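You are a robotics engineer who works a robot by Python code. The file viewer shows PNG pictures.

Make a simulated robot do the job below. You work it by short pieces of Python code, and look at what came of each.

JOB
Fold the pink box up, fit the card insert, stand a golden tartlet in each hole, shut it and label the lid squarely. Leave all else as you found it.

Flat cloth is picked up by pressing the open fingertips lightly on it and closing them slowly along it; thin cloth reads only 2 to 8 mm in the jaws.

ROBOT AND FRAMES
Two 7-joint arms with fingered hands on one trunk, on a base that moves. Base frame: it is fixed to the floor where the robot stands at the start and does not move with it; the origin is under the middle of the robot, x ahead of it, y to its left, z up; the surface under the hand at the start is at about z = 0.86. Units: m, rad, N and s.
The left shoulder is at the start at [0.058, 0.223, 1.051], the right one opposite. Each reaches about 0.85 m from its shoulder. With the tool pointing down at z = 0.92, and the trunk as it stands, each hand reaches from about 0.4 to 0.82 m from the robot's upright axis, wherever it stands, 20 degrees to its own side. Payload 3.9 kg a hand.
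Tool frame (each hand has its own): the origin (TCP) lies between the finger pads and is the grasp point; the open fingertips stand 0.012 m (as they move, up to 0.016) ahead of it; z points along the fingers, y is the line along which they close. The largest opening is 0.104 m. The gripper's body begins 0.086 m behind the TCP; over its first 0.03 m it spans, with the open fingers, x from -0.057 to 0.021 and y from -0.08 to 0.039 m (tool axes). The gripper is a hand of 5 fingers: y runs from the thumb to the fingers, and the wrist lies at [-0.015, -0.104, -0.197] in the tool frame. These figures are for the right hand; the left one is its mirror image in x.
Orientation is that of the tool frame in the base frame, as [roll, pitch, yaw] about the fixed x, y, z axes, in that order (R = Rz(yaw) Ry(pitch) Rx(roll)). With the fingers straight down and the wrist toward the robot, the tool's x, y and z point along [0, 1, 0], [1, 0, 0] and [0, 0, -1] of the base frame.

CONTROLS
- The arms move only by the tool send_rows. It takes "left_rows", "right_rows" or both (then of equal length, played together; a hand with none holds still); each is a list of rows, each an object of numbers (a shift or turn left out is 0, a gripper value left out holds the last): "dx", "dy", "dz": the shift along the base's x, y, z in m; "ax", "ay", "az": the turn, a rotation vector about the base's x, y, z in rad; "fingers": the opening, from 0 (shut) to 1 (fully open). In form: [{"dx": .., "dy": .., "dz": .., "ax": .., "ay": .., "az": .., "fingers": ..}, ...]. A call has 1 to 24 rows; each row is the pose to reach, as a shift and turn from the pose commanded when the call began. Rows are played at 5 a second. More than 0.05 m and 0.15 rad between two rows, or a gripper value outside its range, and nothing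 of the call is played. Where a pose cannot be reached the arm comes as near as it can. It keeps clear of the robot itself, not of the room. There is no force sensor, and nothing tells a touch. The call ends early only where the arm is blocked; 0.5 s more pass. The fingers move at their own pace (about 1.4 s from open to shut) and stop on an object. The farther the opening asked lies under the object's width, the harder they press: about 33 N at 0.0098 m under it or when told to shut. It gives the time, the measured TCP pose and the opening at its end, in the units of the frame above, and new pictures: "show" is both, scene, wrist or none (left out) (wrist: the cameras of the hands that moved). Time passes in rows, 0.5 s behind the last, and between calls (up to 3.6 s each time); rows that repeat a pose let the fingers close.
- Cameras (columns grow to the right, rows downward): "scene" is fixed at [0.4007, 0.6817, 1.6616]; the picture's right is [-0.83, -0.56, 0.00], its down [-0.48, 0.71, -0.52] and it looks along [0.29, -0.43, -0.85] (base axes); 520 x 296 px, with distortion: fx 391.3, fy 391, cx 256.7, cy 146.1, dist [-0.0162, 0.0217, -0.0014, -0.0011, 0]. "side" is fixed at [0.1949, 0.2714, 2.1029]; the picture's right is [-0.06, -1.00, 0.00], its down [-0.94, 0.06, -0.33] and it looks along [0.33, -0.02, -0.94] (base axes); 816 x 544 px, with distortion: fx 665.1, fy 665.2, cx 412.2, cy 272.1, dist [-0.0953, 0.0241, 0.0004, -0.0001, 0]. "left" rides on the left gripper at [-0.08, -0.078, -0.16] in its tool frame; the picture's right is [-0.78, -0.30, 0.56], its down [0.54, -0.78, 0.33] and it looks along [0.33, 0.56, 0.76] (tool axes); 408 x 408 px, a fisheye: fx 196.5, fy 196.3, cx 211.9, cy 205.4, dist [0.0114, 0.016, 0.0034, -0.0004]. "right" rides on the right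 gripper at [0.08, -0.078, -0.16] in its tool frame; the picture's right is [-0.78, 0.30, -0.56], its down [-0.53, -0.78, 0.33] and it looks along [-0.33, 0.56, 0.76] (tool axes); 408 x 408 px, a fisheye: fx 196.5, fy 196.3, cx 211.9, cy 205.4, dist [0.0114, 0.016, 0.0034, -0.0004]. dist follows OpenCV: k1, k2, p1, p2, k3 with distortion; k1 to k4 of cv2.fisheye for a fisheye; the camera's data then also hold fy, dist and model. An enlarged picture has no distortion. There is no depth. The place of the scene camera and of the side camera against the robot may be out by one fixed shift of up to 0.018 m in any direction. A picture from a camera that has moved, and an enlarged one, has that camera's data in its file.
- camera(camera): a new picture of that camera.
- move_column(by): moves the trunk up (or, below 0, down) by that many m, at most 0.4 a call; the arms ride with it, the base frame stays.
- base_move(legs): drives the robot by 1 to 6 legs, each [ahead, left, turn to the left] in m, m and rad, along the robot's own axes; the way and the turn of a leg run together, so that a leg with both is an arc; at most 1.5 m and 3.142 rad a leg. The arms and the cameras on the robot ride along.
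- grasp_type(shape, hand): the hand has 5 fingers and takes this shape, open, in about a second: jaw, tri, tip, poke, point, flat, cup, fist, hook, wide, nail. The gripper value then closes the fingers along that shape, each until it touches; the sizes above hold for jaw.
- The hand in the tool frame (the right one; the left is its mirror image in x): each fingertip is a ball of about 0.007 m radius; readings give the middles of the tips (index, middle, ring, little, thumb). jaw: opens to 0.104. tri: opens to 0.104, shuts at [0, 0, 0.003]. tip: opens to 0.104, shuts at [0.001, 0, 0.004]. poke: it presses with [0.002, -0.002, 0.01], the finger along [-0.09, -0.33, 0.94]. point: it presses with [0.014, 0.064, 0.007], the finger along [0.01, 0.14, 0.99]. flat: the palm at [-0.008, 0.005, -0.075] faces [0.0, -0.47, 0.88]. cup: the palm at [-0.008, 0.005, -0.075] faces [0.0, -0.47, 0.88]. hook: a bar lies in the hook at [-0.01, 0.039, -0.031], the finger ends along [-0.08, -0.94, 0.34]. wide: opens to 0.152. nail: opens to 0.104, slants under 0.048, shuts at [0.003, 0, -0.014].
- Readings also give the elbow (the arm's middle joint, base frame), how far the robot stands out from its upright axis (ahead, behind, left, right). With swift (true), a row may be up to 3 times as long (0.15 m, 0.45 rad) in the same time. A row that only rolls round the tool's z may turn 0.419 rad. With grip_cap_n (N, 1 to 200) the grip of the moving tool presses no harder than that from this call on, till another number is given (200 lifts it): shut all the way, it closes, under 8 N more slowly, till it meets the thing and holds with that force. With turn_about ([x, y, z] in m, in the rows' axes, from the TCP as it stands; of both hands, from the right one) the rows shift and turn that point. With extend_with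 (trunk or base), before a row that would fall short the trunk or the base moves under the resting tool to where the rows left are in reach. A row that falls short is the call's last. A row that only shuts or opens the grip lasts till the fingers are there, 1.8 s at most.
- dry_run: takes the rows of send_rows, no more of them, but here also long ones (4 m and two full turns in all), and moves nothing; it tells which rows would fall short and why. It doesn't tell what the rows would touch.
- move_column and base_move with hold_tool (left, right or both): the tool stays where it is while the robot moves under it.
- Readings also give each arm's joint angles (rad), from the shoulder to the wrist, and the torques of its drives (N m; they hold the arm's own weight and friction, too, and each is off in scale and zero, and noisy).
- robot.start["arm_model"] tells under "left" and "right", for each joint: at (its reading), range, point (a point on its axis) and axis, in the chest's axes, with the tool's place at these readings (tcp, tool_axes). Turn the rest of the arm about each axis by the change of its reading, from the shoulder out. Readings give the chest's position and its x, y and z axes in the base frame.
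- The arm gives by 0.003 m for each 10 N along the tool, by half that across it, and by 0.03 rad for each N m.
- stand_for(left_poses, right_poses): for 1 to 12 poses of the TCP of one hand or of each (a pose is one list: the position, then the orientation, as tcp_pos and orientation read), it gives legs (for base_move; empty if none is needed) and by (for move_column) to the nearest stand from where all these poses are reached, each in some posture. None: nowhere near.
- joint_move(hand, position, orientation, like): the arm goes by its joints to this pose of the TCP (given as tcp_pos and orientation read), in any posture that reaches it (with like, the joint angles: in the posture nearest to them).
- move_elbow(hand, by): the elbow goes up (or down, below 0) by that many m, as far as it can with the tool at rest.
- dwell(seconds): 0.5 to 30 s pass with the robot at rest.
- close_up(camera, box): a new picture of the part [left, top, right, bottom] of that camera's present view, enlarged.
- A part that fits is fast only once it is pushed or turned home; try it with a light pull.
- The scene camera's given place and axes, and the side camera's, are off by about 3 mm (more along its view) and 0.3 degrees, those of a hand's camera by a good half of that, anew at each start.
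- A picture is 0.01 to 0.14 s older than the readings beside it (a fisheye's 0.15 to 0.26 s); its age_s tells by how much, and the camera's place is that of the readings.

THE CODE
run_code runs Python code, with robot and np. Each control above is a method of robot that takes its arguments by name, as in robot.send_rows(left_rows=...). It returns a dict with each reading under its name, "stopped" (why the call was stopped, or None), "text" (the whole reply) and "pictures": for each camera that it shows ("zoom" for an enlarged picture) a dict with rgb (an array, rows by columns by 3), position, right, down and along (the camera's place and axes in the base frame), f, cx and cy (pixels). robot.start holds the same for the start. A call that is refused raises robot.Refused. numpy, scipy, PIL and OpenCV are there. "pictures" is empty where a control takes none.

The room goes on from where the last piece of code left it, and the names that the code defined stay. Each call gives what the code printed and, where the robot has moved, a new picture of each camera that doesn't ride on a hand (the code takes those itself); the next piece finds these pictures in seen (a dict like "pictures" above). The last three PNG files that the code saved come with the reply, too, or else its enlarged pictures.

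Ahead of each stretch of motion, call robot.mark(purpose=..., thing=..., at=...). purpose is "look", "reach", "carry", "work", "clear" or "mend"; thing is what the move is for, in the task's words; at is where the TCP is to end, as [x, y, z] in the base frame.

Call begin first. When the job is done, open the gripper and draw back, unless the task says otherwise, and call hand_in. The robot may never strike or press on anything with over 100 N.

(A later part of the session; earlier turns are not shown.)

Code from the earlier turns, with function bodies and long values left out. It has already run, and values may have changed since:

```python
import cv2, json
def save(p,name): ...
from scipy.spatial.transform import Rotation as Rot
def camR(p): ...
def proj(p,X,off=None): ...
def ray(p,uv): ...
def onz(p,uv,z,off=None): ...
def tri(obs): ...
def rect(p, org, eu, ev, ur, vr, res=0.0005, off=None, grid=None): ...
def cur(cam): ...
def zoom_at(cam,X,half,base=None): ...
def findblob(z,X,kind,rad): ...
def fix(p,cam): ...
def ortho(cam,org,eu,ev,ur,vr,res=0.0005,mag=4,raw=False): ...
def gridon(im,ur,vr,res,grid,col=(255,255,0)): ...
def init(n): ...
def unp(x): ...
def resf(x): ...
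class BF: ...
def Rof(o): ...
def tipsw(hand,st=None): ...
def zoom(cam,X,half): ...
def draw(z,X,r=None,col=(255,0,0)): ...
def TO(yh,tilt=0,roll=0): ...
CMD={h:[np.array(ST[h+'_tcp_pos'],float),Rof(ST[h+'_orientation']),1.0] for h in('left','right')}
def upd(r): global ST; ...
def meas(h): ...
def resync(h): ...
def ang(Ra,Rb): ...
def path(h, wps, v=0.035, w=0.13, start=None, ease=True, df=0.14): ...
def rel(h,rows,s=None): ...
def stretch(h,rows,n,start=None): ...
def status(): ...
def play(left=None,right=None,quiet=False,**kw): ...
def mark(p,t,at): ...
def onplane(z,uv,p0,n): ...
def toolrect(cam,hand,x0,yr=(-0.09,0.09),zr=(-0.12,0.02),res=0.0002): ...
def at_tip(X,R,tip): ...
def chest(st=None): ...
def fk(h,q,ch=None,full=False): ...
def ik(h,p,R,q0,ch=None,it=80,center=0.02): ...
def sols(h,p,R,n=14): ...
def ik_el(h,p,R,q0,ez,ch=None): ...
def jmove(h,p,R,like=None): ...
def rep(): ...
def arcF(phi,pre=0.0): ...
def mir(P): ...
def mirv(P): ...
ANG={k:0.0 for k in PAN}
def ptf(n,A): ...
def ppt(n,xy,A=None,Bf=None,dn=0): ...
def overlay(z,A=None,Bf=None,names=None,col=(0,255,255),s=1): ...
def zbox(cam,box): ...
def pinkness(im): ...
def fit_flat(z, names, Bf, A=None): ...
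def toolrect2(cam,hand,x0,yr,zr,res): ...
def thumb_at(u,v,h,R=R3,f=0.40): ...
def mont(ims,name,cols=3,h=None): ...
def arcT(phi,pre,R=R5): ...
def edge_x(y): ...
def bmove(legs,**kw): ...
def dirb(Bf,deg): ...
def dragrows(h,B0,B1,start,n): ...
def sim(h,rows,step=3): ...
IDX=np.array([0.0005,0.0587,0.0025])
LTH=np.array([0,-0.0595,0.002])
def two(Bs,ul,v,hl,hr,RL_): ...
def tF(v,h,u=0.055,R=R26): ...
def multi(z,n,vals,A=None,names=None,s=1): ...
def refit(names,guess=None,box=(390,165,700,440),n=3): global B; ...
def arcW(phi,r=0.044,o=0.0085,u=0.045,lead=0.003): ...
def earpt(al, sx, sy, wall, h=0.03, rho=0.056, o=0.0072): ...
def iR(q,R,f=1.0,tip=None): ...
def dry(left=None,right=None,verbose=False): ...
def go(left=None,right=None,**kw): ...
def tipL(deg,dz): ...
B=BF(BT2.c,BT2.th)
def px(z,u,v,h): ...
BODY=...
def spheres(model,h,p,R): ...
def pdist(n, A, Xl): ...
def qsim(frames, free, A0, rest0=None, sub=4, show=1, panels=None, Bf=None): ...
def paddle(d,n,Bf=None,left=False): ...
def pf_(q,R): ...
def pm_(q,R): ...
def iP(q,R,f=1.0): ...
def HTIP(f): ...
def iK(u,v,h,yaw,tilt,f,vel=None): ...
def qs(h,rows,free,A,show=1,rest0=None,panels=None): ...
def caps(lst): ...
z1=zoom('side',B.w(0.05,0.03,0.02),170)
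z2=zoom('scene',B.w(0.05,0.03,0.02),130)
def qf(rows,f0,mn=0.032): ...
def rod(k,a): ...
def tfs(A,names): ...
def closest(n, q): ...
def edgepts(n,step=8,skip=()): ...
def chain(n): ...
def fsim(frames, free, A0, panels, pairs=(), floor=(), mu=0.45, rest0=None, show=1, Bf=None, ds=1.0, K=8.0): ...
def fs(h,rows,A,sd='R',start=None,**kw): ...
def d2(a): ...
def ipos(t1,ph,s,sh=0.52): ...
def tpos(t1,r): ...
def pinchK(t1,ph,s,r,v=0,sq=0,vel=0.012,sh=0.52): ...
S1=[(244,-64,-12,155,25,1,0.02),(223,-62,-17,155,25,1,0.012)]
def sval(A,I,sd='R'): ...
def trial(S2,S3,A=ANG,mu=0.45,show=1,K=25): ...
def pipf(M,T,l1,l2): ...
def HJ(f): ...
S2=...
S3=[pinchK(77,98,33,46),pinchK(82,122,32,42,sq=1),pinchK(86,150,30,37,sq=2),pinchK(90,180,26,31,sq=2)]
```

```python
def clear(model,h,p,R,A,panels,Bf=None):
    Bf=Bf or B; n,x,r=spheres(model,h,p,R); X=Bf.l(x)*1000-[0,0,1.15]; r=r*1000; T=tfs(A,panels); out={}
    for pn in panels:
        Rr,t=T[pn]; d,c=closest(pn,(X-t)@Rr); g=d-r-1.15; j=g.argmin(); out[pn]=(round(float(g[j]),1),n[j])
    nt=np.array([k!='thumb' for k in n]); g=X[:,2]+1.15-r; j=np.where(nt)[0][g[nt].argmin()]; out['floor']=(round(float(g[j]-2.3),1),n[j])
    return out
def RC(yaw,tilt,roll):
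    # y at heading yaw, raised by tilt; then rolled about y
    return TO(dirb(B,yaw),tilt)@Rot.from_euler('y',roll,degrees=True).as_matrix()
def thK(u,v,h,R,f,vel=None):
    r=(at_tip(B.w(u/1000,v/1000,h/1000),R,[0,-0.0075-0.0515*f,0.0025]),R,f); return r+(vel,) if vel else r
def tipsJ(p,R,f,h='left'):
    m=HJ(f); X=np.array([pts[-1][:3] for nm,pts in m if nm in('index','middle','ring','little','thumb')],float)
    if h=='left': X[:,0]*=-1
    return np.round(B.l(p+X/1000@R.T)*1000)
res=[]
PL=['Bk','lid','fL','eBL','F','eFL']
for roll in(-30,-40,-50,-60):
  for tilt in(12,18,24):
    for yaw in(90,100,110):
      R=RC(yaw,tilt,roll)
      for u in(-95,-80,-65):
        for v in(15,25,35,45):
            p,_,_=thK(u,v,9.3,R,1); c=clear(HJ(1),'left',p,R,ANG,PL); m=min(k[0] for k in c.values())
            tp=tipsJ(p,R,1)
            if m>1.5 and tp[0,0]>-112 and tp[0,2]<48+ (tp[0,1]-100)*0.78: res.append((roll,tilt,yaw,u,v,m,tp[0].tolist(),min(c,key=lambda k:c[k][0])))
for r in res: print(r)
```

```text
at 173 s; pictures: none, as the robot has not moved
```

```python
for roll,tilt,yaw,u,v in[(-40,18,100,-80,35),(-50,18,100,-80,35),(-60,20,100,-80,35),(-50,24,100,-80,45),(-60,24,100,-80,45),(-60,24,110,-70,45),(-50,18,110,-70,45),(-40,18,110,-70,45)]:
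    R=RC(yaw,tilt,roll); p,_,_=thK(u,v,9.3,R,1)
    print((roll,tilt,yaw,u,v),'z',np.round(B.M.T@R[:,2],2),'\n ',tipsJ(p,R,1).tolist(),'\n ',clear(HJ(1),'left',p,R,ANG,PL))
```

```text
(-40, 18, 100, -80, 35) z [ 0.59  0.34 -0.73] 
  [[-94.0, 144.0, 49.0], [-107.0, 147.0, 38.0], [-122.0, 147.0, 30.0], [-146.0, 138.0, 34.0], [-80.0, 35.0, 9.0]] 
  {'Bk': (20.3, 'index'), 'lid': (-7.7, 'index'), 'fL': (-8.7, 'index'), 'eBL': (6.4, 'little'), 'F': (65.1, 'wrist'), 'eFL': (48.3, 'wrist'), 'floor': (20.9, 'ring')}
(-50, 18, 100, -80, 35) z [ 0.72  0.33 -0.61] 
  [[-95.0, 144.0, 50.0], [-106.0, 147.0, 37.0], [-119.0, 148.0, 26.0], [-143.0, 141.0, 27.0], [-80.0, 35.0, 9.0]] 
  {'Bk': (18.0, 'index'), 'lid': (-3.0, 'index'), 'fL': (-7.8, 'index'), 'eBL': (-0.2, 'little'), 'F': (71.1, 'wrist'), 'eFL': (40.4, 'wrist'), 'floor': (17.5, 'ring')}
(-60, 20, 100, -80, 35) z [ 0.82  0.32 -0.47] 
  [[-95.0, 142.0, 54.0], [-104.0, 147.0, 40.0], [-116.0, 149.0, 28.0], [-140.0, 143.0, 24.0], [-80.0, 35.0, 9.0]] 
  {'Bk': (16.9, 'index'), 'lid': (-1.5, 'index'), 'fL': (-8.6, 'index'), 'eBL': (-5.8, 'little'), 'F': (79.3, 'wrist'), 'eFL': (30.6, 'wrist'), 'floor': (14.9, 'little')}
(-50, 24, 100, -80, 45) z [ 0.71  0.39 -0.59] 
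  [[-94.0, 149.0, 61.0], [-105.0, 154.0, 49.0], [-119.0, 156.0, 39.0], [-143.0, 148.0, 39.0], [-80.0, 45.0, 9.0]] 
  {'Bk': (25.4, 'thumb'), 'lid': (-7.2, 'index'), 'fL': (-8.5, 'index'), 'eBL': (8.7, 'little'), 'F': (67.7, 'wrist'), 'eFL': (32.7, 'wrist'), 'floor': (29.8, 'ring')}
(-60, 24, 100, -80, 45) z [ 0.82  0.35 -0.46] 
  [[-95.0, 149.0, 61.0], [-104.0, 155.0, 48.0], [-115.0, 158.0, 36.0], [-140.0, 152.0, 32.0], [-80.0, 45.0, 9.0]] 
  {'Bk': (24.7, 'index'), 'lid': (-2.8, 'index'), 'fL': (-8.8, 'index'), 'eBL': (2.1, 'little'), 'F': (80.6, 'wrist'), 'eFL': (29.9, 'wrist'), 'floor': (20.0, 'wrist')}
(-60, 24, 110, -70, 45) z [ 0.74  0.49 -0.46] 
  [[-103.0, 145.0, 61.0], [-112.0, 149.0, 48.0], [-125.0, 150.0, 36.0], [-147.0, 140.0, 32.0], [-70.0, 45.0, 9.0]] 
  {'Bk': (20.5, 'index'), 'lid': (-1.6, 'index'), 'fL': (-7.6, 'index'), 'eBL': (-4.7, 'little'), 'F': (46.8, 'wrist'), 'eFL': (-0.9, 'wrist'), 'floor': (20.0, 'wrist')}
(-50, 18, 110, -70, 45) z [ 0.65  0.45 -0.61] 
  [[-104.0, 150.0, 50.0], [-115.0, 151.0, 37.0], [-129.0, 150.0, 26.0], [-151.0, 138.0, 27.0], [-70.0, 45.0, 9.0]] 
  {'Bk': (19.8, 'index'), 'lid': (2.1, 'index'), 'fL': (-8.2, 'index'), 'eBL': (-2.7, 'little'), 'F': (44.9, 'wrist'), 'eFL': (21.7, 'wrist'), 'floor': (17.5, 'ring')}
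(-40, 18, 110, -70, 45) z [ 0.52  0.44 -0.73] 
  [[-103.0, 150.0, 49.0], [-116.0, 150.0, 38.0], [-131.0, 148.0, 30.0], [-153.0, 135.0, 34.0], [-70.0, 45.0, 9.0]] 
  {'Bk': (22.3, 'index'), 'lid': (-2.8, 'index'), 'fL': (-7.9, 'index'), 'eBL': (4.0, 'little'), 'F': (45.2, 'wrist'), 'eFL': (38.6, 'wrist'), 'floor': (20.9, 'ring')}
at 173 s; pictures: none, as the robot has not moved
```

```python
X=ppt('eBR',np.array([[160,120.]]),ANG)[0]
za=zoom('side',X,45); zb=zoom('scene',X,40)
print(za['rgb'].shape,zb['rgb'].shape)
mont([za['rgb'],overlay(za,names=['eBR','eFR','Bk','sl1']),zb['rgb'],overlay(zb,names=['eBR','eFR','Bk','sl1'])],'a.png',cols=2,h=600)
print(robot.start['arm_model']['right'])
```

```text
(542, 816, 3) (295, 520, 3)
{'at': [2.24362, 0.1508, -1.48353, 1.80223, -1.6907, 1.66487, -1.50151], 'range': [[-1.15192, 2.96706], [-0.40143, 2.56563], [-2.56563, 2.56563], [0.03491, 2.51327], [-2.86234, 2.86234], [-2.00713, 2.00713], [-3.00197, 3.00197]], 'point': [[0.0391, -0.1559, 0.0002], [0.0391, -0.2254, 0.0], [0.115, -0.2403, 0.0606], [0.2935, -0.2553, 0.2052], [0.2975, -0.1577, 0.2197], [0.2735, 0.0465, 0.2234], [0.3135, 0.0467, 0.1856]], 'axis': [[0.0004, -1.0, -0.0022], [0.6238, 0.002, -0.7816], [0.7727, -0.1513, 0.6164], [-0.6317, -0.0882, 0.7702], [-0.1167, 0.993, 0.018], [-0.6853, -0.0674, -0.7251], [0.7266, 0.0032, -0.687]], 'slides': [False, False, False, False, False, False, False], 'tcp': [0.4094, 0.0623, 0.0464], 'tool_axes': [[-0.0011, 1.0, 0.0036], [0.986, 0.0005, 0.1668], [0.1668, 0.0037, -0.986]]}
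at 175 s; pictures: a.png
```

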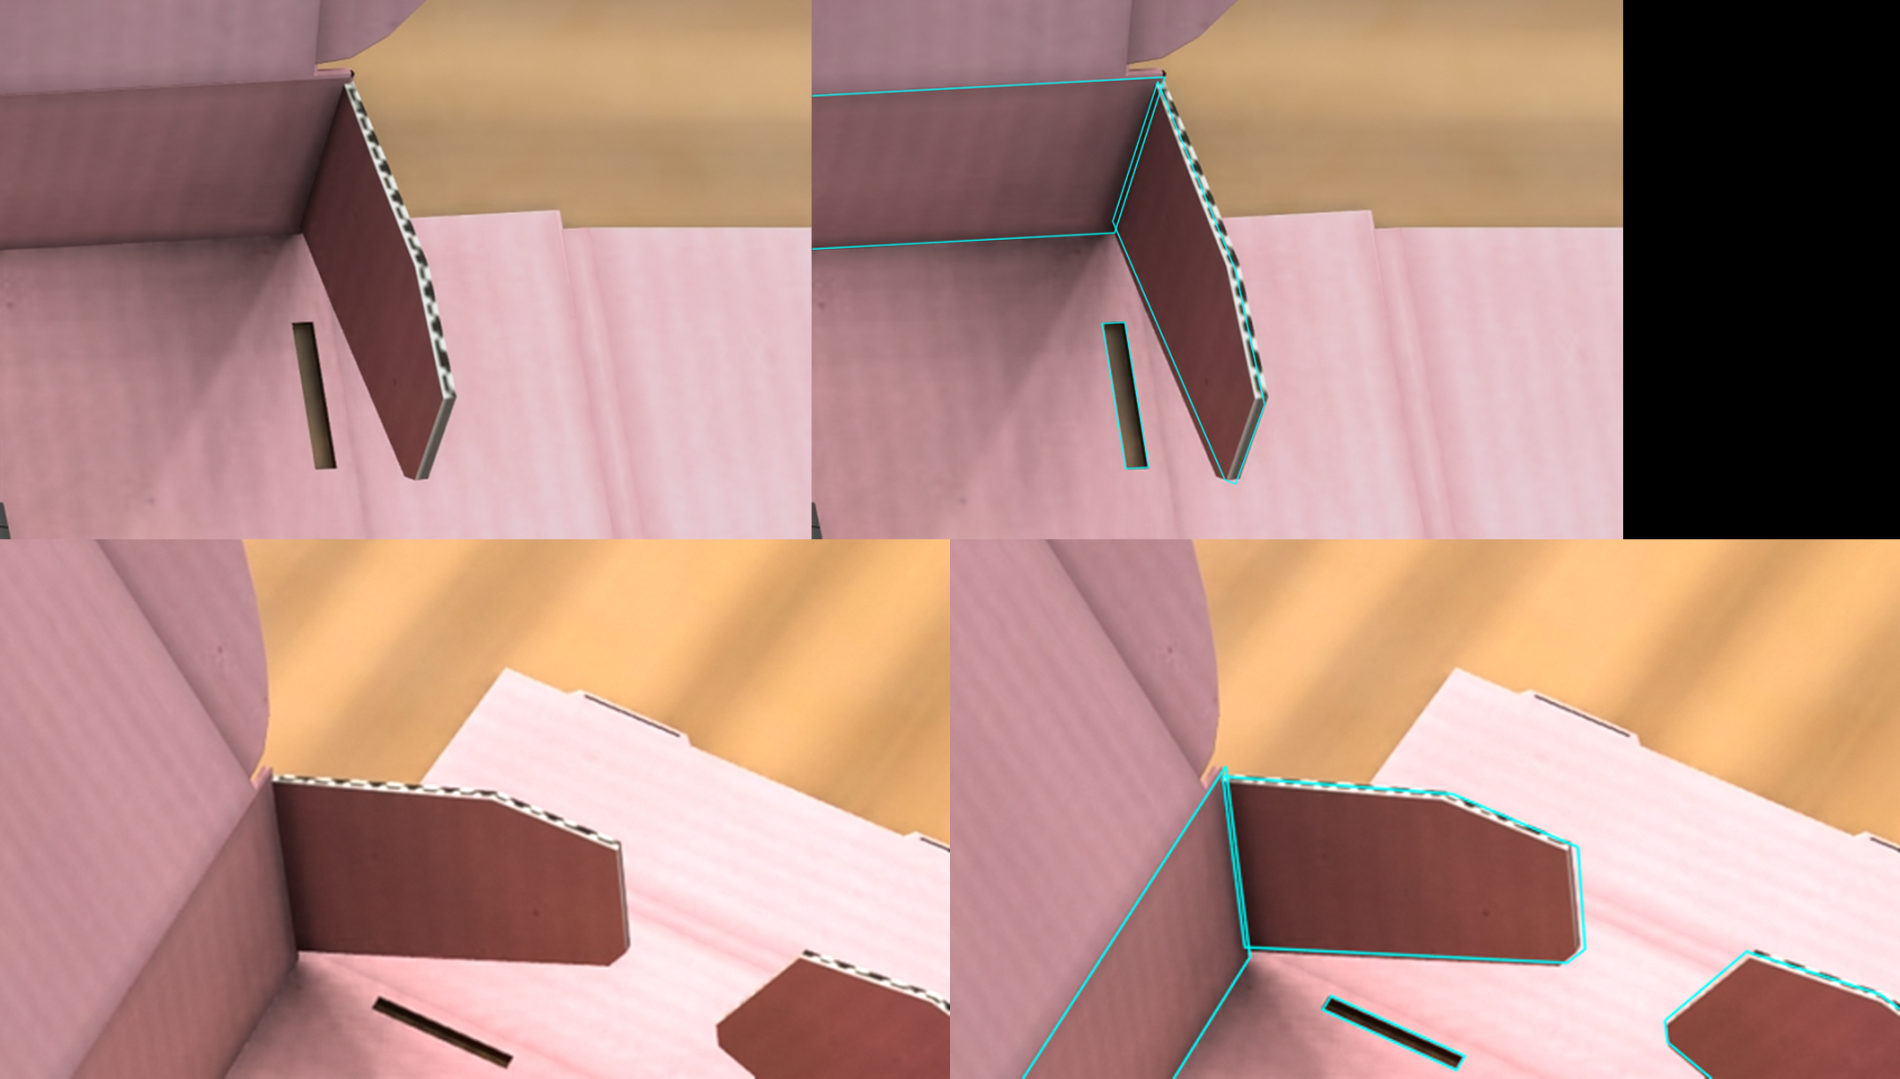

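```python
def earthumb(W,a=42,b=56.6,u=118.5): W=np.radians(W); return (u,77.5+b*np.cos(W)-a*np.sin(W),1.15+b*np.sin(W)+a*np.cos(W))
RH=TO(dirb(B,193),-27)
print([np.round(earthumb(W),1) for W in(60,65,75,82,89)])
hov=np.array(earthumb(65))+[0,3,9]
wR=[iK(250,-75,50,160,15,1,0.03),iK(170,-30,95,175,-5,1,0.04),thK(135,58,115,RH,1,0.04),thK(*hov,RH,1,0.02)]
rR=path('right',wR,v=0.04,w=0.14)
RL=TO(dirb(B,35),0)
wL=[(CMD['left'][0]+[0,0,0.06],None,1,0.03),iK(-60,20,105,15,0,1,0.04),iK(-172,100,75,35,0,0.85,0.04)]
rL=path('left',wL,v=0.04,w=0.14); print(len(rR),len(rL)); print(dry(rL+[rL[-1]]*(len(rR)-len(rL)),rR,True))
for r in rR: print(np.round(B.l(r[0]+r[1]@IDX)*1000),np.round(B.l(r[0]+r[1]@LTH)*1000),min(clear(HTIP(1),'right',r[0],r[1],ANG,['F','Bk','eFR','eBR','lid','fR','iR']).items(),key=lambda k:k[1][0]))
for r in rL: print(np.round(B.l(r[0]+r[1]@IDX)*1000),np.round(B.l(r[0]+r[1]@LTH)*1000),min(clear(HJ(r[2]),'left',r[0],r[1],ANG,['F','Bk','eFL','eBL','lid','fL']).items(),key=lambda k:k[1][0]))
```

```text
[array([118.5,  69.4,  71.2]), array([118.5,  63.4,  70.2]), array([118.5,  51.6,  66.7]), array([118.5,  43.8,  63. ]), array([118.5,  36.5,  58.5])]
12 9
every row is in reach
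left fingertips at the last pose, as now bent (base frame): [[0.487, 0.123, 0.936], [0.501, 0.132, 0.935], [0.515, 0.142, 0.938], [0.528, 0.152, 0.958], [0.425, 0.22, 0.938]]
right fingertips at the last pose, as now bent (base frame): [[0.427, -0.054, 0.888], [0.443, -0.083, 0.96], [0.459, -0.079, 0.968], [0.47, -0.074, 0.974], [0.45, -0.156, 0.942]]
True
[254. -77.  25.] [ 355. -120.  -19.] ('floor', (16.0, 'index'))
[250. -76.  48.] [ 357. -115.   16.] ('floor', (38.9, 'index'))
[238. -70.  69.] [ 350. -101.   50.] ('floor', (59.5, 'index'))
[210. -53.  88.] [326. -75.  82.] ('iR', (78.9, 'index'))
[178. -35.  96.] [295. -47. 104.] ('eFR', (59.8, 'index'))
[146. -18.  91.] [262. -22. 110.] ('eFR', (34.7, 'index'))
[106.   1.  84.] [221.   6. 113.] ('eBR', (26.7, 'index'))
[68. 19. 76.] [178.  32. 115.] ('eBR', (47.6, 'index'))
[40. 31. 66.] [145.  52. 116.] ('eBR', (47.8, 'thumb'))
[27. 37. 56.] [129.  61. 110.] ('eBR', (37.8, 'thumb'))
[18. 42. 37.] [120.  66.  91.] ('eBR', (19.7, 'thumb'))
[16. 42. 26.] [119.  66.  80.] ('eBR', (9.5, 'thumb'))
[15. -7. 13.] [-103.  -13.   14.] ('floor', (3.0, 'middle'))
[15. -7. 41.] [-103.  -13.   42.] ('floor', (30.7, 'middle'))
[13. -5. 65.] [-105.  -15.   66.] ('floor', (54.8, 'middle'))
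[-16.   5.  90.] [-132.  -15.   91.] ('Bk', (72.4, 'ring'))
[-55.  18. 105.] [-170.  -11.  106.] ('Bk', (71.8, 'ring'))
[-87.  36. 105.] [-197.   -5.  105.] ('lid', (61.2, 'ring'))
[-118.   60.  100.] [-224.    8.  100.] ('fL', (44.0, 'ring'))
[-150.   89.   86.] [-250.   26.   87.] ('fL', (31.6, 'ring'))
[-166.  105.   76.] [-262.   37.   76.] ('eBL', (27.0, 'index'))
at 177 s; pictures: scene, side
```

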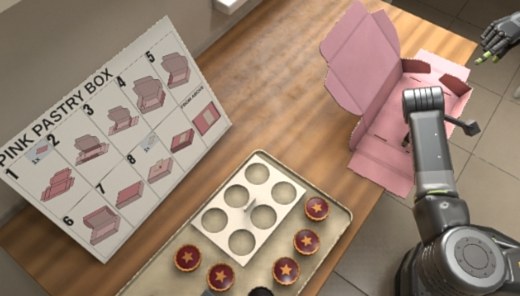

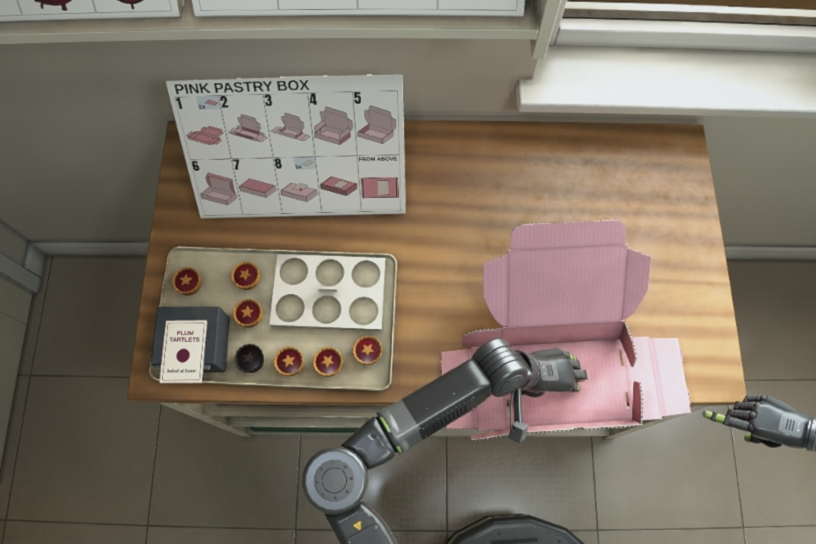

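```python
wL=[(CMD['left'][0]+[0,0,0.06],None,1,0.03),iK(-70,20,105,15,0,1,0.04),iK(-178,102,78,35,0,1,0.035)]
rL=path('left',wL,v=0.04,w=0.14)
mark('reach','pink box (hold the base and the back wall upright)',rR[-1][0])
go(rL,rR)
r=upd(robot.grasp_type(shape='tip',hand='left')); CMD['left'][2]=1.0
rep(); status()
X=B.w(0.118,0.055,0.06)
za=zoom('right',X,70); zb=zoom('scene',X,50); zc=zoom('side',B.w(0,0,0.02),150)
mont([overlay(za,names=['eBR','eFR','Bk','sl1']),overlay(zb,names=['eBR','eFR','Bk','sl1']),overlay(zc,names=['eBR','eFR','Bk','iL','iR','F'])],'a.png',cols=2,h=600)
```

```text
left tcp [0.4556 0.1875 0.9415] err mm [0.2 0.8 0.5] rot [-0.5  0.1  0.3] w 0.1036 elbow [0.161, 0.4573, 1.1072] q [1.998, 0.853, -1.67, 1.543, 1.925, -1.047, -0.309]
right tcp [ 0.439  -0.1023  0.9175] err mm [-1.9  3.3  2.9] rot [-0.2 -0.1  0. ] w 0.1032 elbow [0.2478, -0.322, 1.0973] q [1.895, 0.372, -1.534, 1.251, 1.812, -1.597, -0.895]
t 180.8 chest [-0.0987, 0.0014, 1.0561]
left tips(box mm) [[-181.8, 99.6, 78.9], [-235.7, 73.8, 127.0], [-247.4, 84.7, 134.0], [-255.9, 93.5, 138.0], [-275.9, 33.8, 79.6]] 
  tool [[-0.7, 54.9, 2.8], [9.1, -3.7, -45.7], [24.7, -6.9, -52.8], [36.8, -8.7, -56.9], [0.0, -59.9, 1.5]] tq [14.39, -0.35, 6.61, -1.71, 0.22, 0.56, -0.11]
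right tips(box mm) [[13.7, 39.5, 28.9], [43.9, 57.3, 101.1], [38.3, 72.4, 109.4], [34.8, 83.5, 115.8], [115.6, 62.9, 82.0]] 
  tool [[1.2, 58.1, 2.0], [-9.3, -4.6, -46.9], [-25.3, -6.6, -55.2], [-36.9, -8.7, -61.3], [1.4, -59.1, 2.7]] tq [17.86, -0.96, 6.61, 0.32, 0.13, 0.26, 0.16]
left tcp [0.4555 0.1876 0.9414] err mm [0.1 0.9 0.4] rot [-0.5  0.1  0.3] w 0.1002 elbow [0.161, 0.4573, 1.1072] q [1.998, 0.853, -1.67, 1.545, 1.925, -1.047, -0.309]
right tcp [ 0.4388 -0.1023  0.9173] err mm [-2.1  3.3  2.7] rot [-0.2 -0.1  0. ] w 0.1032 elbow [0.2478, -0.322, 1.0973] q [1.895, 0.372, -1.534, 1.251, 1.812, -1.597, -0.895]
t 181.7 chest [-0.0988, 0.0015, 1.0561]
at 182 s; pictures: scene, side, a.png
```

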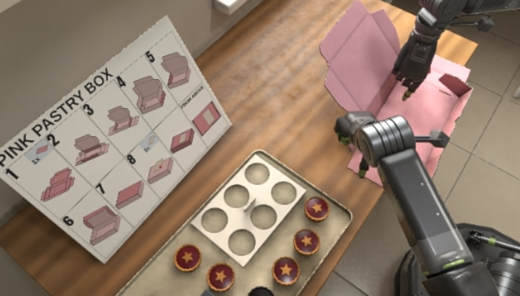

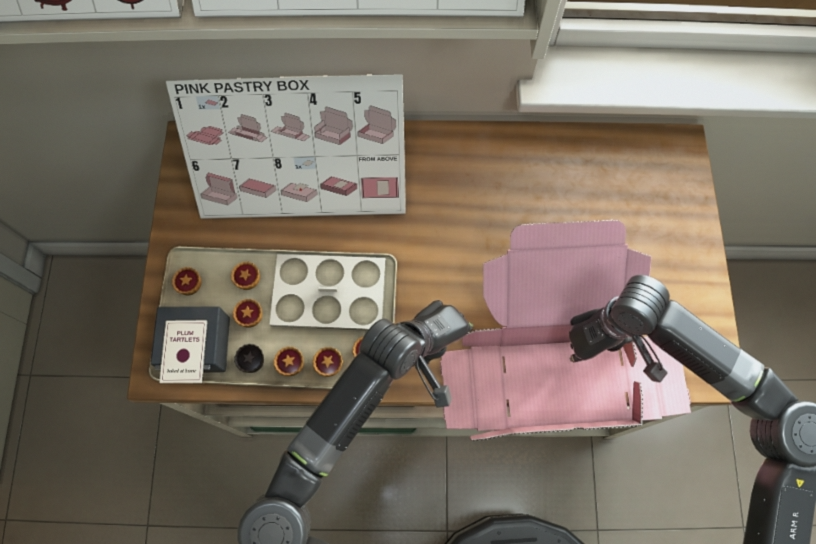

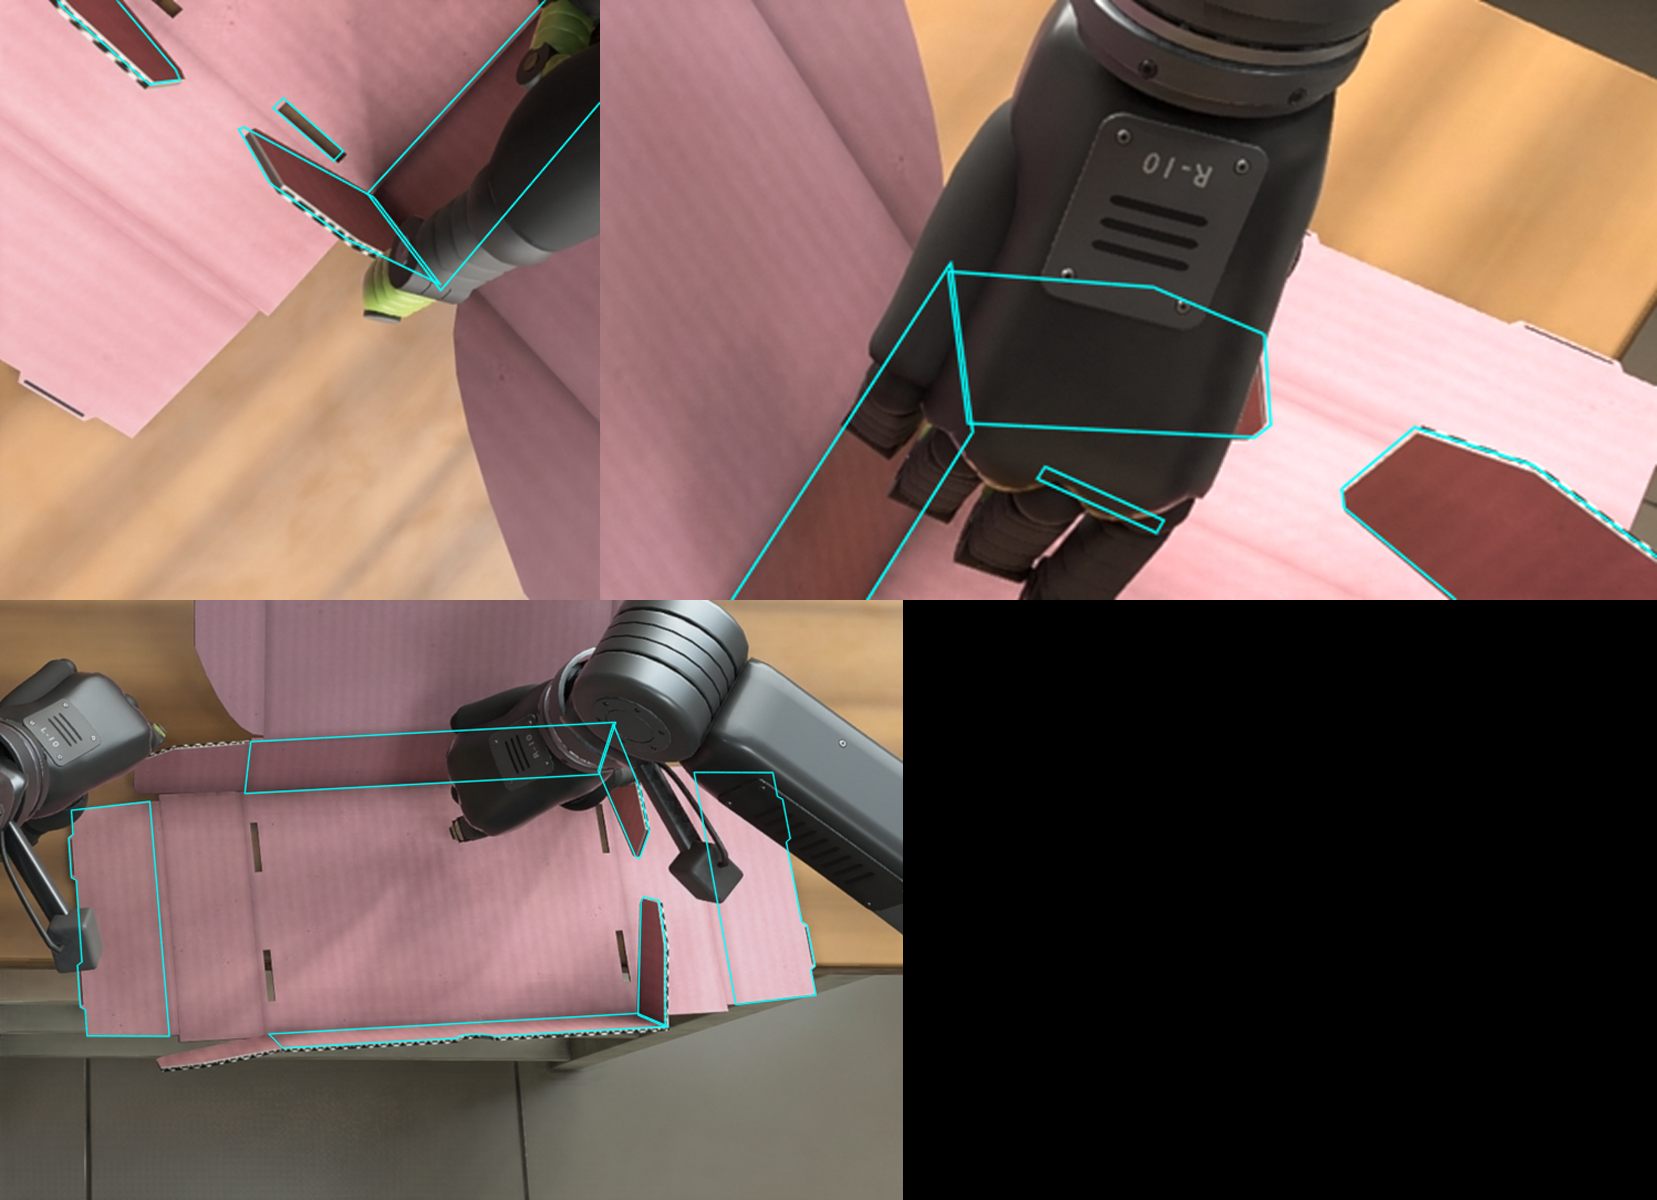

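```python
def ball(z,im,X,r=0.007,col=(255,255,0)):
    d=X-z['position']; d/=np.linalg.norm(d); a=np.cross(d,[0.3,0.2,1]); a/=np.linalg.norm(a); b=np.cross(d,a)
    t=np.linspace(0,2*np.pi,30); uv=proj(z,X+r*(np.cos(t)[:,None]*a+np.sin(t)[:,None]*b)); cv2.polylines(im,[np.round(uv*16).astype(np.int32)],True,col,1,cv2.LINE_AA,4); return im
def big(z,s):
    z=dict(z); z['rgb']=cv2.resize(z['rgb'],None,fx=s,fy=s,interpolation=cv2.INTER_CUBIC); z['f']=z['f']*s; z['cx']=(z['cx']+.5)*s-.5; z['cy']=(z['cy']+.5)*s-.5
    if 'fy' in z and z['fy']: z['fy']*=s
    return z
T=tipsw('right'); za=big(zoom('right',T[4],40),2.2)
im=overlay(za,names=['eBR']); ball(za,im,T[4]); ball(za,im,B.w(np.array(earthumb(65))/1000),col=(0,255,0))
mont([za['rgb'],im],'a.png',cols=2); print(B.l(za['position'])*1000)
```

```text
[ 77.7418 -26.5693 233.998 ]
at 182 s; pictures: a.png
```

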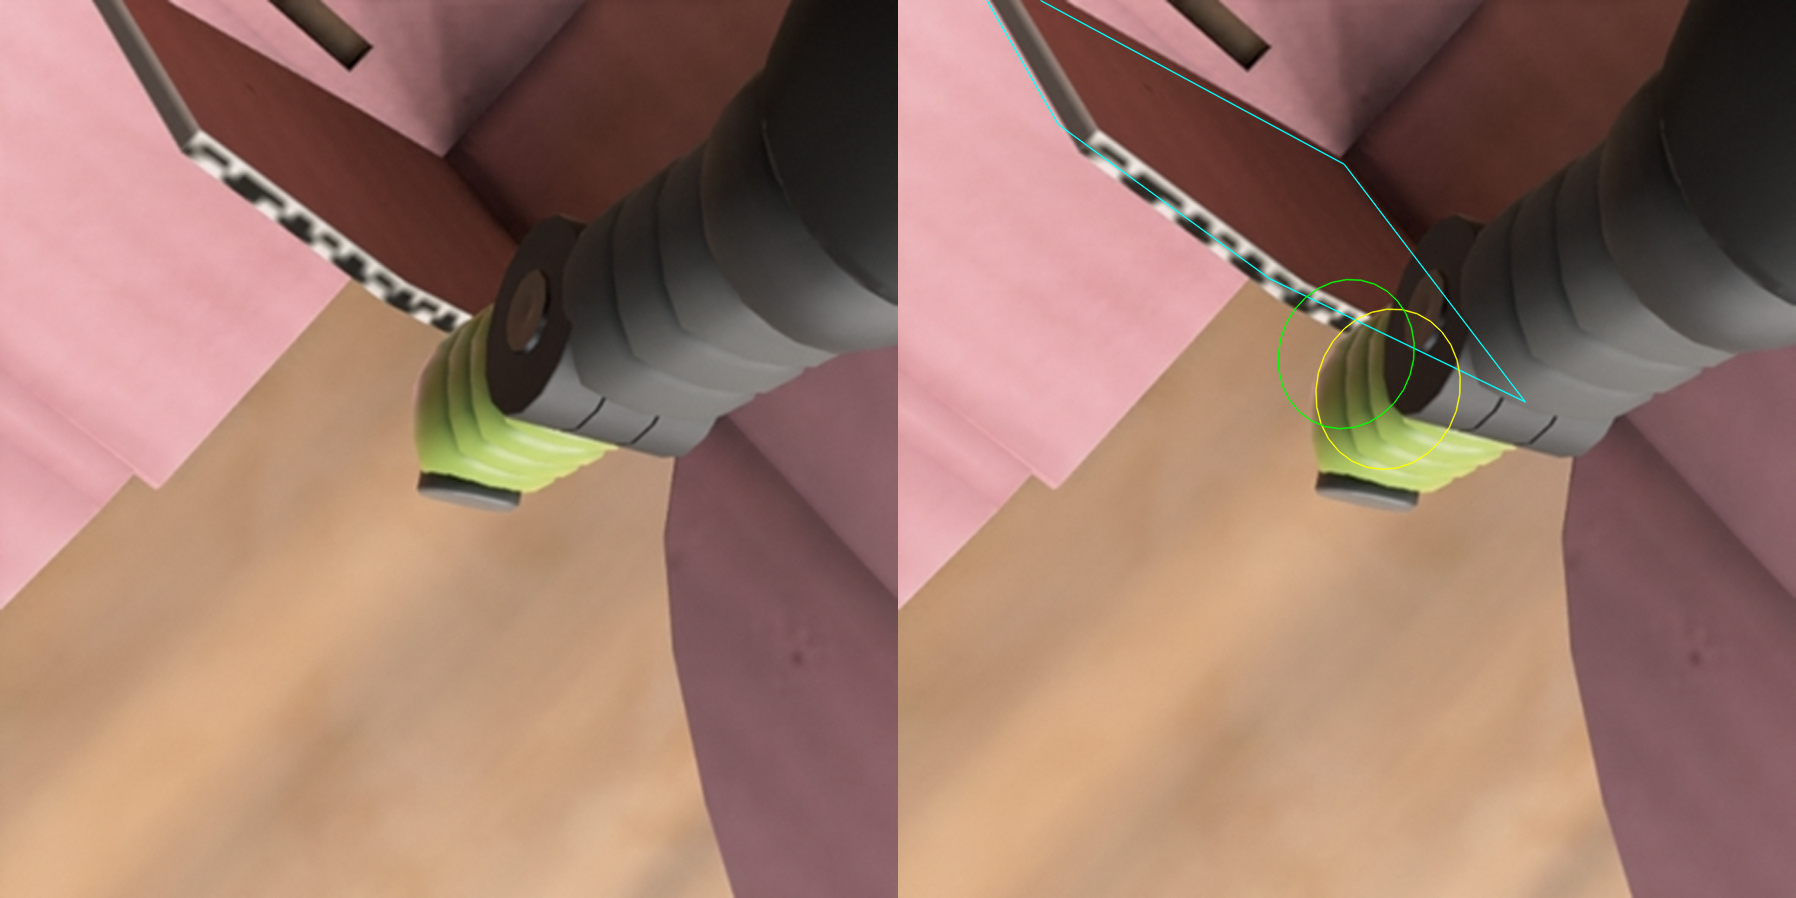

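```python
off=np.array([2.9,3.5,-2.8])
w=[thK(*(np.array(earthumb(W,u=118.3))+off),RH,1,0.008) for W in(65,74,82)]
pi=w[-1][0]+RH@IDX; R2=TO(dirb(B,190.5),-27)
w.append((at_tip(pi+[0,0,-0.011],R2,IDX),R2,1,0.005))
rows=path('right',w); print(len(rows))
mark('work','pink box (hold the base, press the back wall upright by its ear)',rows[-1][0])
go(None,rows); rep()
T=tipsw('right'); za=big(zoom('right',T[4],60),1.5); A2={**ANG,'Bk':88}
im=overlay(za,A2,names=['eBR','Bk','sl1']); ball(za,im,T[4])
zb=zoom('scene',B.w(-0.1,0.08,0.04),70)
mont([im,overlay(zb,A2,names=['eBL','Bk','lid','fL','sl3'])],'a.png',cols=2,h=620)
```

```text
8
left tcp [0.4552 0.1865 0.9417] err mm [-0.2 -0.2  0.7] rot [-0.3 -0.   0.1] w 0.1038 elbow [0.1646, 0.4559, 1.103] q [1.993, 0.848, -1.67, 1.536, 1.927, -1.047, -0.314]
right tcp [ 0.4176 -0.1042  0.8981] err mm [-2.1  4.5 13.4] rot [ 1.8 -0.6 -0.2] w 0.093 elbow [0.2407, -0.3499, 1.0847] q [1.85, 0.445, -1.522, 1.391, 1.785, -1.531, -0.791]
t 183.9 chest [-0.1014, 0.0002, 1.0568]
left tips(box mm) [[-179.3, 101.5, 80.6], [-235.0, 71.7, 128.9], [-246.7, 84.3, 137.1], [-254.3, 92.7, 142.5], [-274.9, 33.7, 79.9]] 
  tool [[0.5, 57.3, 1.4], [8.0, -5.2, -47.2], [25.0, -7.4, -55.5], [36.2, -8.8, -60.9], [0.0, -59.9, 1.5]] tq [13.98, -1.05, 6.67, -1.96, 0.23, 0.51, -0.11]
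right tips(box mm) [[18.6, 23.3, 11.2], [47.7, 36.5, 82.6], [43.1, 51.8, 91.2], [40.3, 63.0, 97.8], [118.8, 39.6, 62.5]] 
  tool [[-0.3, 53.8, 4.3], [-9.3, -4.6, -46.9], [-25.3, -6.6, -55.2], [-36.9, -8.7, -61.3], [0.7, -59.8, 1.3]] tq [6.17, -1.6, 0.41, 1.85, -0.2, -0.04, 0.0]
at 184 s; pictures: scene, side, a.png
```

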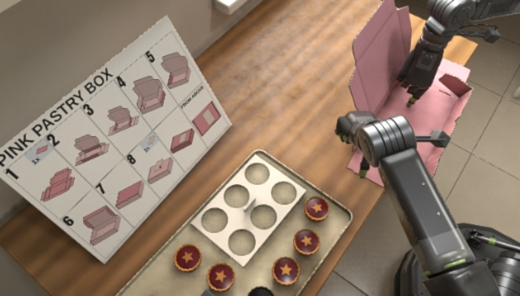

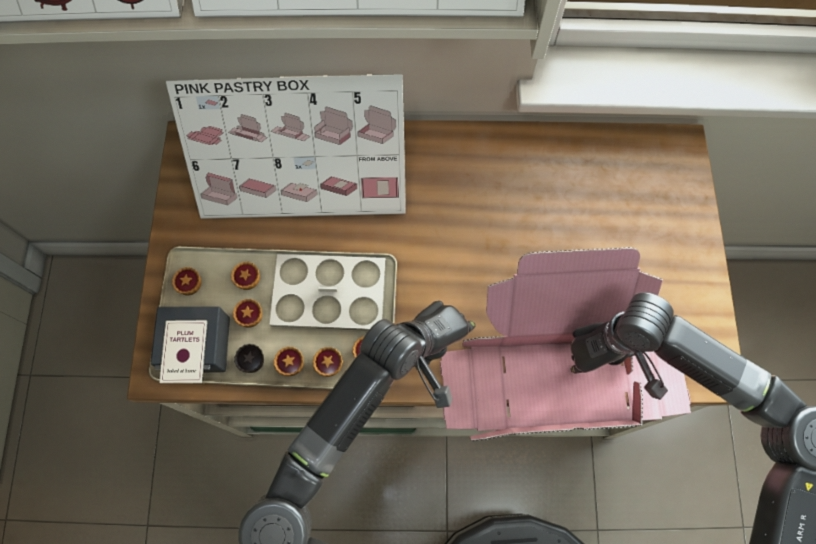

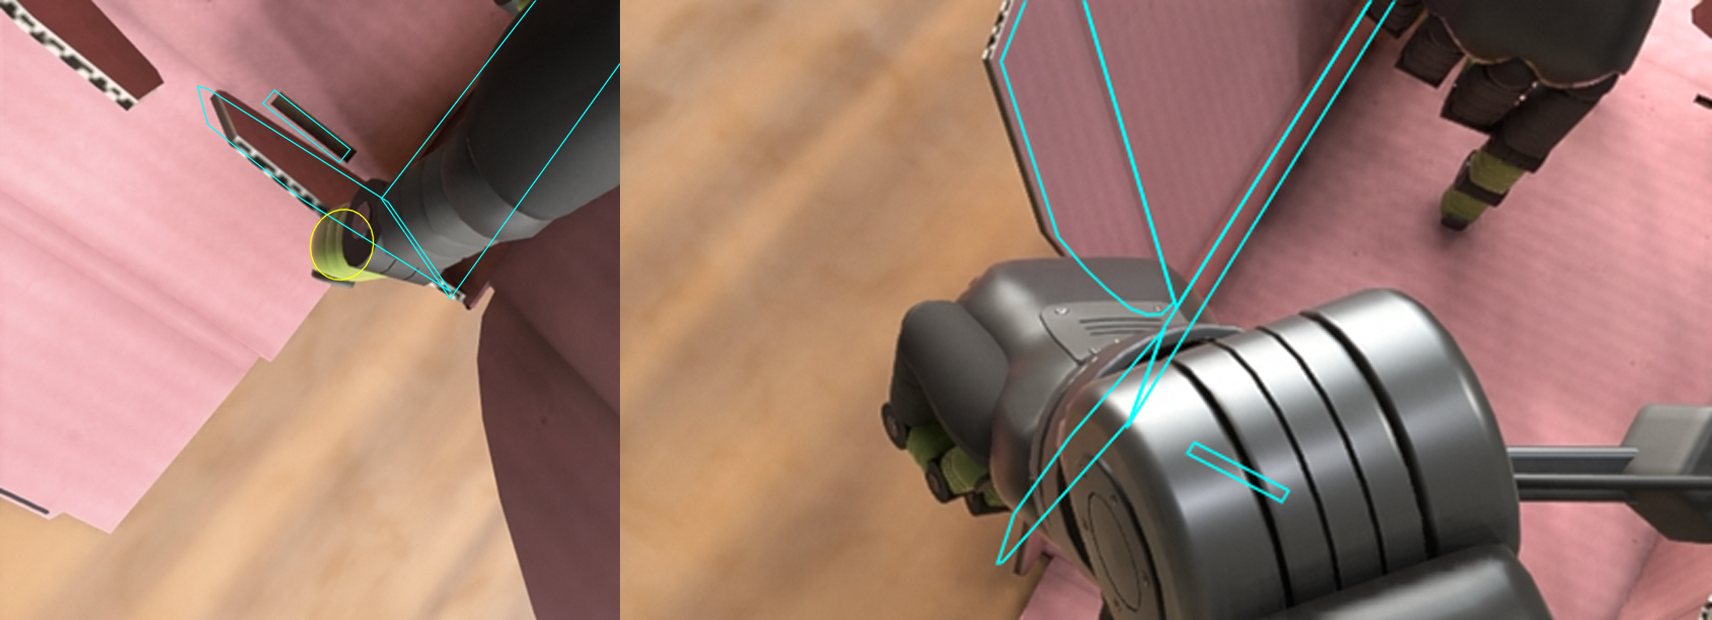

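```python
ANG.update(Bk=86,lid=-25)
def eK(al,sy,wall,h,yaw,f,vel=0.018,rho=0.056,o=0.0075,tilt=0):
    q=earpt(al,-1,sy,wall,h/1000,rho,o)*1000; return iK(*q,yaw,tilt,f,vel)
wb=[iK(-173,104,52,35,0,0.92,0.02),iK(-171,99,31,35,0,0.85,0.018)]+[eK(a,1,86,30,35,0.85) for a in(5,35,65,95,125,145)]+[eK(163,1,86,30,35,0.85,0.01)]
wb2=[eK(140,1,86,36,37,0.85,0.02,rho=0.064),eK(115,1,86,50,42,0.85,0.025,rho=0.074)]
rb=path('left',wb); rb2=path('left',wb2,start=rb[-1]); rb=qf(rb,1.0)
fr=[[(HTIP(f),'left',p,R)] for p,R,f in [CMD['left']]+rb+rb2]
o,rest=fsim(fr,['eBL'],ANG,['eBL','Bk','lid','fL','eFL'],show=2)
for r in (rb+rb2)[::2]: print(np.round(B.l(r[0]+r[1]@IDX)*1000),sorted(clear(HTIP(r[2]),'left',r[0],r[1],ANG,['F','Bk','eFL','lid','fL']).items(),key=lambda k:k[1][0])[:2])
print(len(rb),len(rb2),dry(rb+rb2))
```

```text
0 eBL -8 |  | low 72
2 eBL -8 |  | low 44
4 eBL 7 | l:index-eBL 0.3 | low 24
6 eBL 43 | l:index-eBL 0.7 | low 24
8 eBL 79 | l:index-eBL 1.1 | low 24
10 eBL 115 | l:index-eBL 1.4 | low 24
12 eBL 148 | l:index-eBL 1.9 | low 24
14 eBL 163 | l:index-eBL 2.0 | low 24
16 eBL 139 | l:index-eBL 1.1 | low 30
18 eBL 109 |  | low 44
[-175.  105.   69.] [('fL', (25.8, 'index')), ('Bk', (56.8, 'index'))]
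[-165.  104.   32.] [('floor', (22.9, 'index')), ('fL', (24.3, 'index'))]
[-164.   70.   31.] [('floor', (21.4, 'index')), ('fL', (37.8, 'index'))]
[-145.   40.   31.] [('floor', (21.4, 'index')), ('Bk', (48.8, 'index'))]
[-112.   28.   31.] [('floor', (21.4, 'index')), ('Bk', (48.8, 'index'))]
[-78.  38.  31.] [('floor', (21.4, 'index')), ('Bk', (34.0, 'curl'))]
[-60.  57.  31.] [('fL', (16.4, 'curl')), ('lid', (16.8, 'curl'))]
[-60.  53.  32.] [('fL', (21.3, 'curl')), ('lid', (21.5, 'curl'))]
[-78.  23.  45.] [('floor', (35.9, 'index')), ('eFL', (40.2, 'thumb'))]
14 4 True
at 186 s; pictures: scene, side
```

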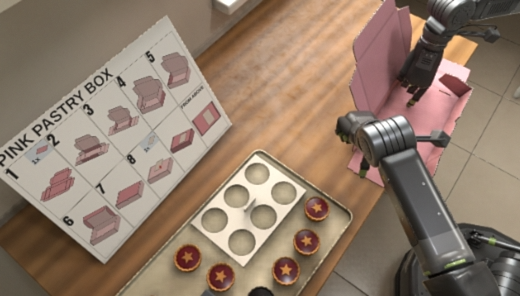

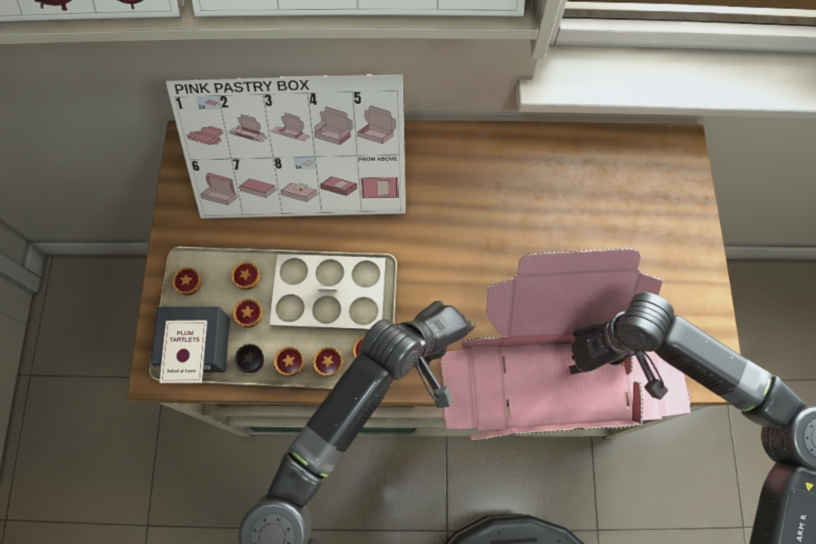

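```python
wb2=[eK(140,1,86,38,37,0.85,0.02,rho=0.064),eK(112,1,86,58,44,0.85,0.025,rho=0.074),iK(-125,-40,80,62,0,0.9,0.04),iK(-165,-110,76,82,0,1,0.04),iK(-170,-122,58,88,0,1,0.025)]
rb2=qf(path('left',wb2,start=rb[-1],w=0.14),0.85)
for r in rb2: print(np.round(B.l(r[0]+r[1]@IDX)*1000),round(r[2],2),sorted(clear(HTIP(r[2]),'left',r[0],r[1],ANG,['F','Bk','eFL','lid','fL']).items(),key=lambda k:k[1][0])[:1])
pi=CMD['right'][0]+CMD['right'][1]@IDX; R2=TO(dirb(B,189),-25.5)
rr=path('right',[(at_tip(pi,R2,IDX),R2,1,0.002)],w=0.012)
mark('work','pink box (fold the back-left ear)',rb[-1][0]); go(rb,rr,quiet=True)
z0=zoom('scene',B.w(-0.08,0.05,0.04),60); zl=zoom('left',B.w(-0.08,0.06,0.04),90)
mark('reach','pink box (front-left ear)',rb2[-1][0]); go(rb2); rep()
z1=zoom('side',B.w(-0.11,0.0,0.03),80); z2=zoom('scene',B.w(-0.11,0.0,0.03),70)
mont([overlay(zl,{**ANG,'eBL':163},names=['eBL','Bk']),multi(z1,'eBL',[75,85,95]),overlay(z2,{**ANG,'eBL':85},names=['eBL','Bk','eFL','F','sl3','sl4'])],'a.png',cols=2,h=600)
```

```text
[-60.  53.  33.] 0.85 [('fL', (22.1, 'curl'))]
[-67.  37.  39.] 0.85 [('floor', (30.3, 'index'))]
[-82.  24.  52.] 0.85 [('eFL', (41.2, 'thumb'))]
[-96.   9.  64.] 0.85 [('eFL', (25.4, 'thumb'))]
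[-110.  -13.   75.] 0.85 [('eFL', (23.7, 'thumb'))]
[-124.  -37.   80.] 0.9 [('eFL', (44.8, 'thumb'))]
[-142.  -67.   80.] 0.94 [('eFL', (32.7, 'index'))]
[-159.  -98.   78.] 1.0 [('eFL', (24.5, 'index'))]
[-168. -116.   71.] 1.0 [('eFL', (23.1, 'index'))]
[-170. -122.   59.] 1.0 [('eFL', (19.1, 'index'))]
left hand would fall short: row 8, 9, 10 (row 8: joint 4 at its end (1 is at the shoulder); short by 0.012 m and 0.052 rad; the last pose is in reach with the trunk moved by -0.1 m; with extend_with the robot looks for a place from which the rows are in reach)
left fingertips at the last pose, as now bent (base frame): [[0.258, 0.131, 0.918], [0.203, 0.142, 0.969], [0.201, 0.158, 0.977], [0.199, 0.17, 0.984], [0.155, 0.135, 0.919]]
Traceback (most recent call last):
  File "code87", line 9, in <module>
    mark('reach','pink box (front-left ear)',rb2[-1][0]); go(rb2); rep()
                                                          ~~^^^^^
  File "code54", line 14, in go
    if not dry(left,right): raise RuntimeError('not in reach')
                            ^^^^^^^^^^^^^^^^^^^^^^^^^^^^^^^^^^
RuntimeError: not in reach
at 191 s; pictures: scene, side, 554_zoom.png, 556_zoom.png
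```

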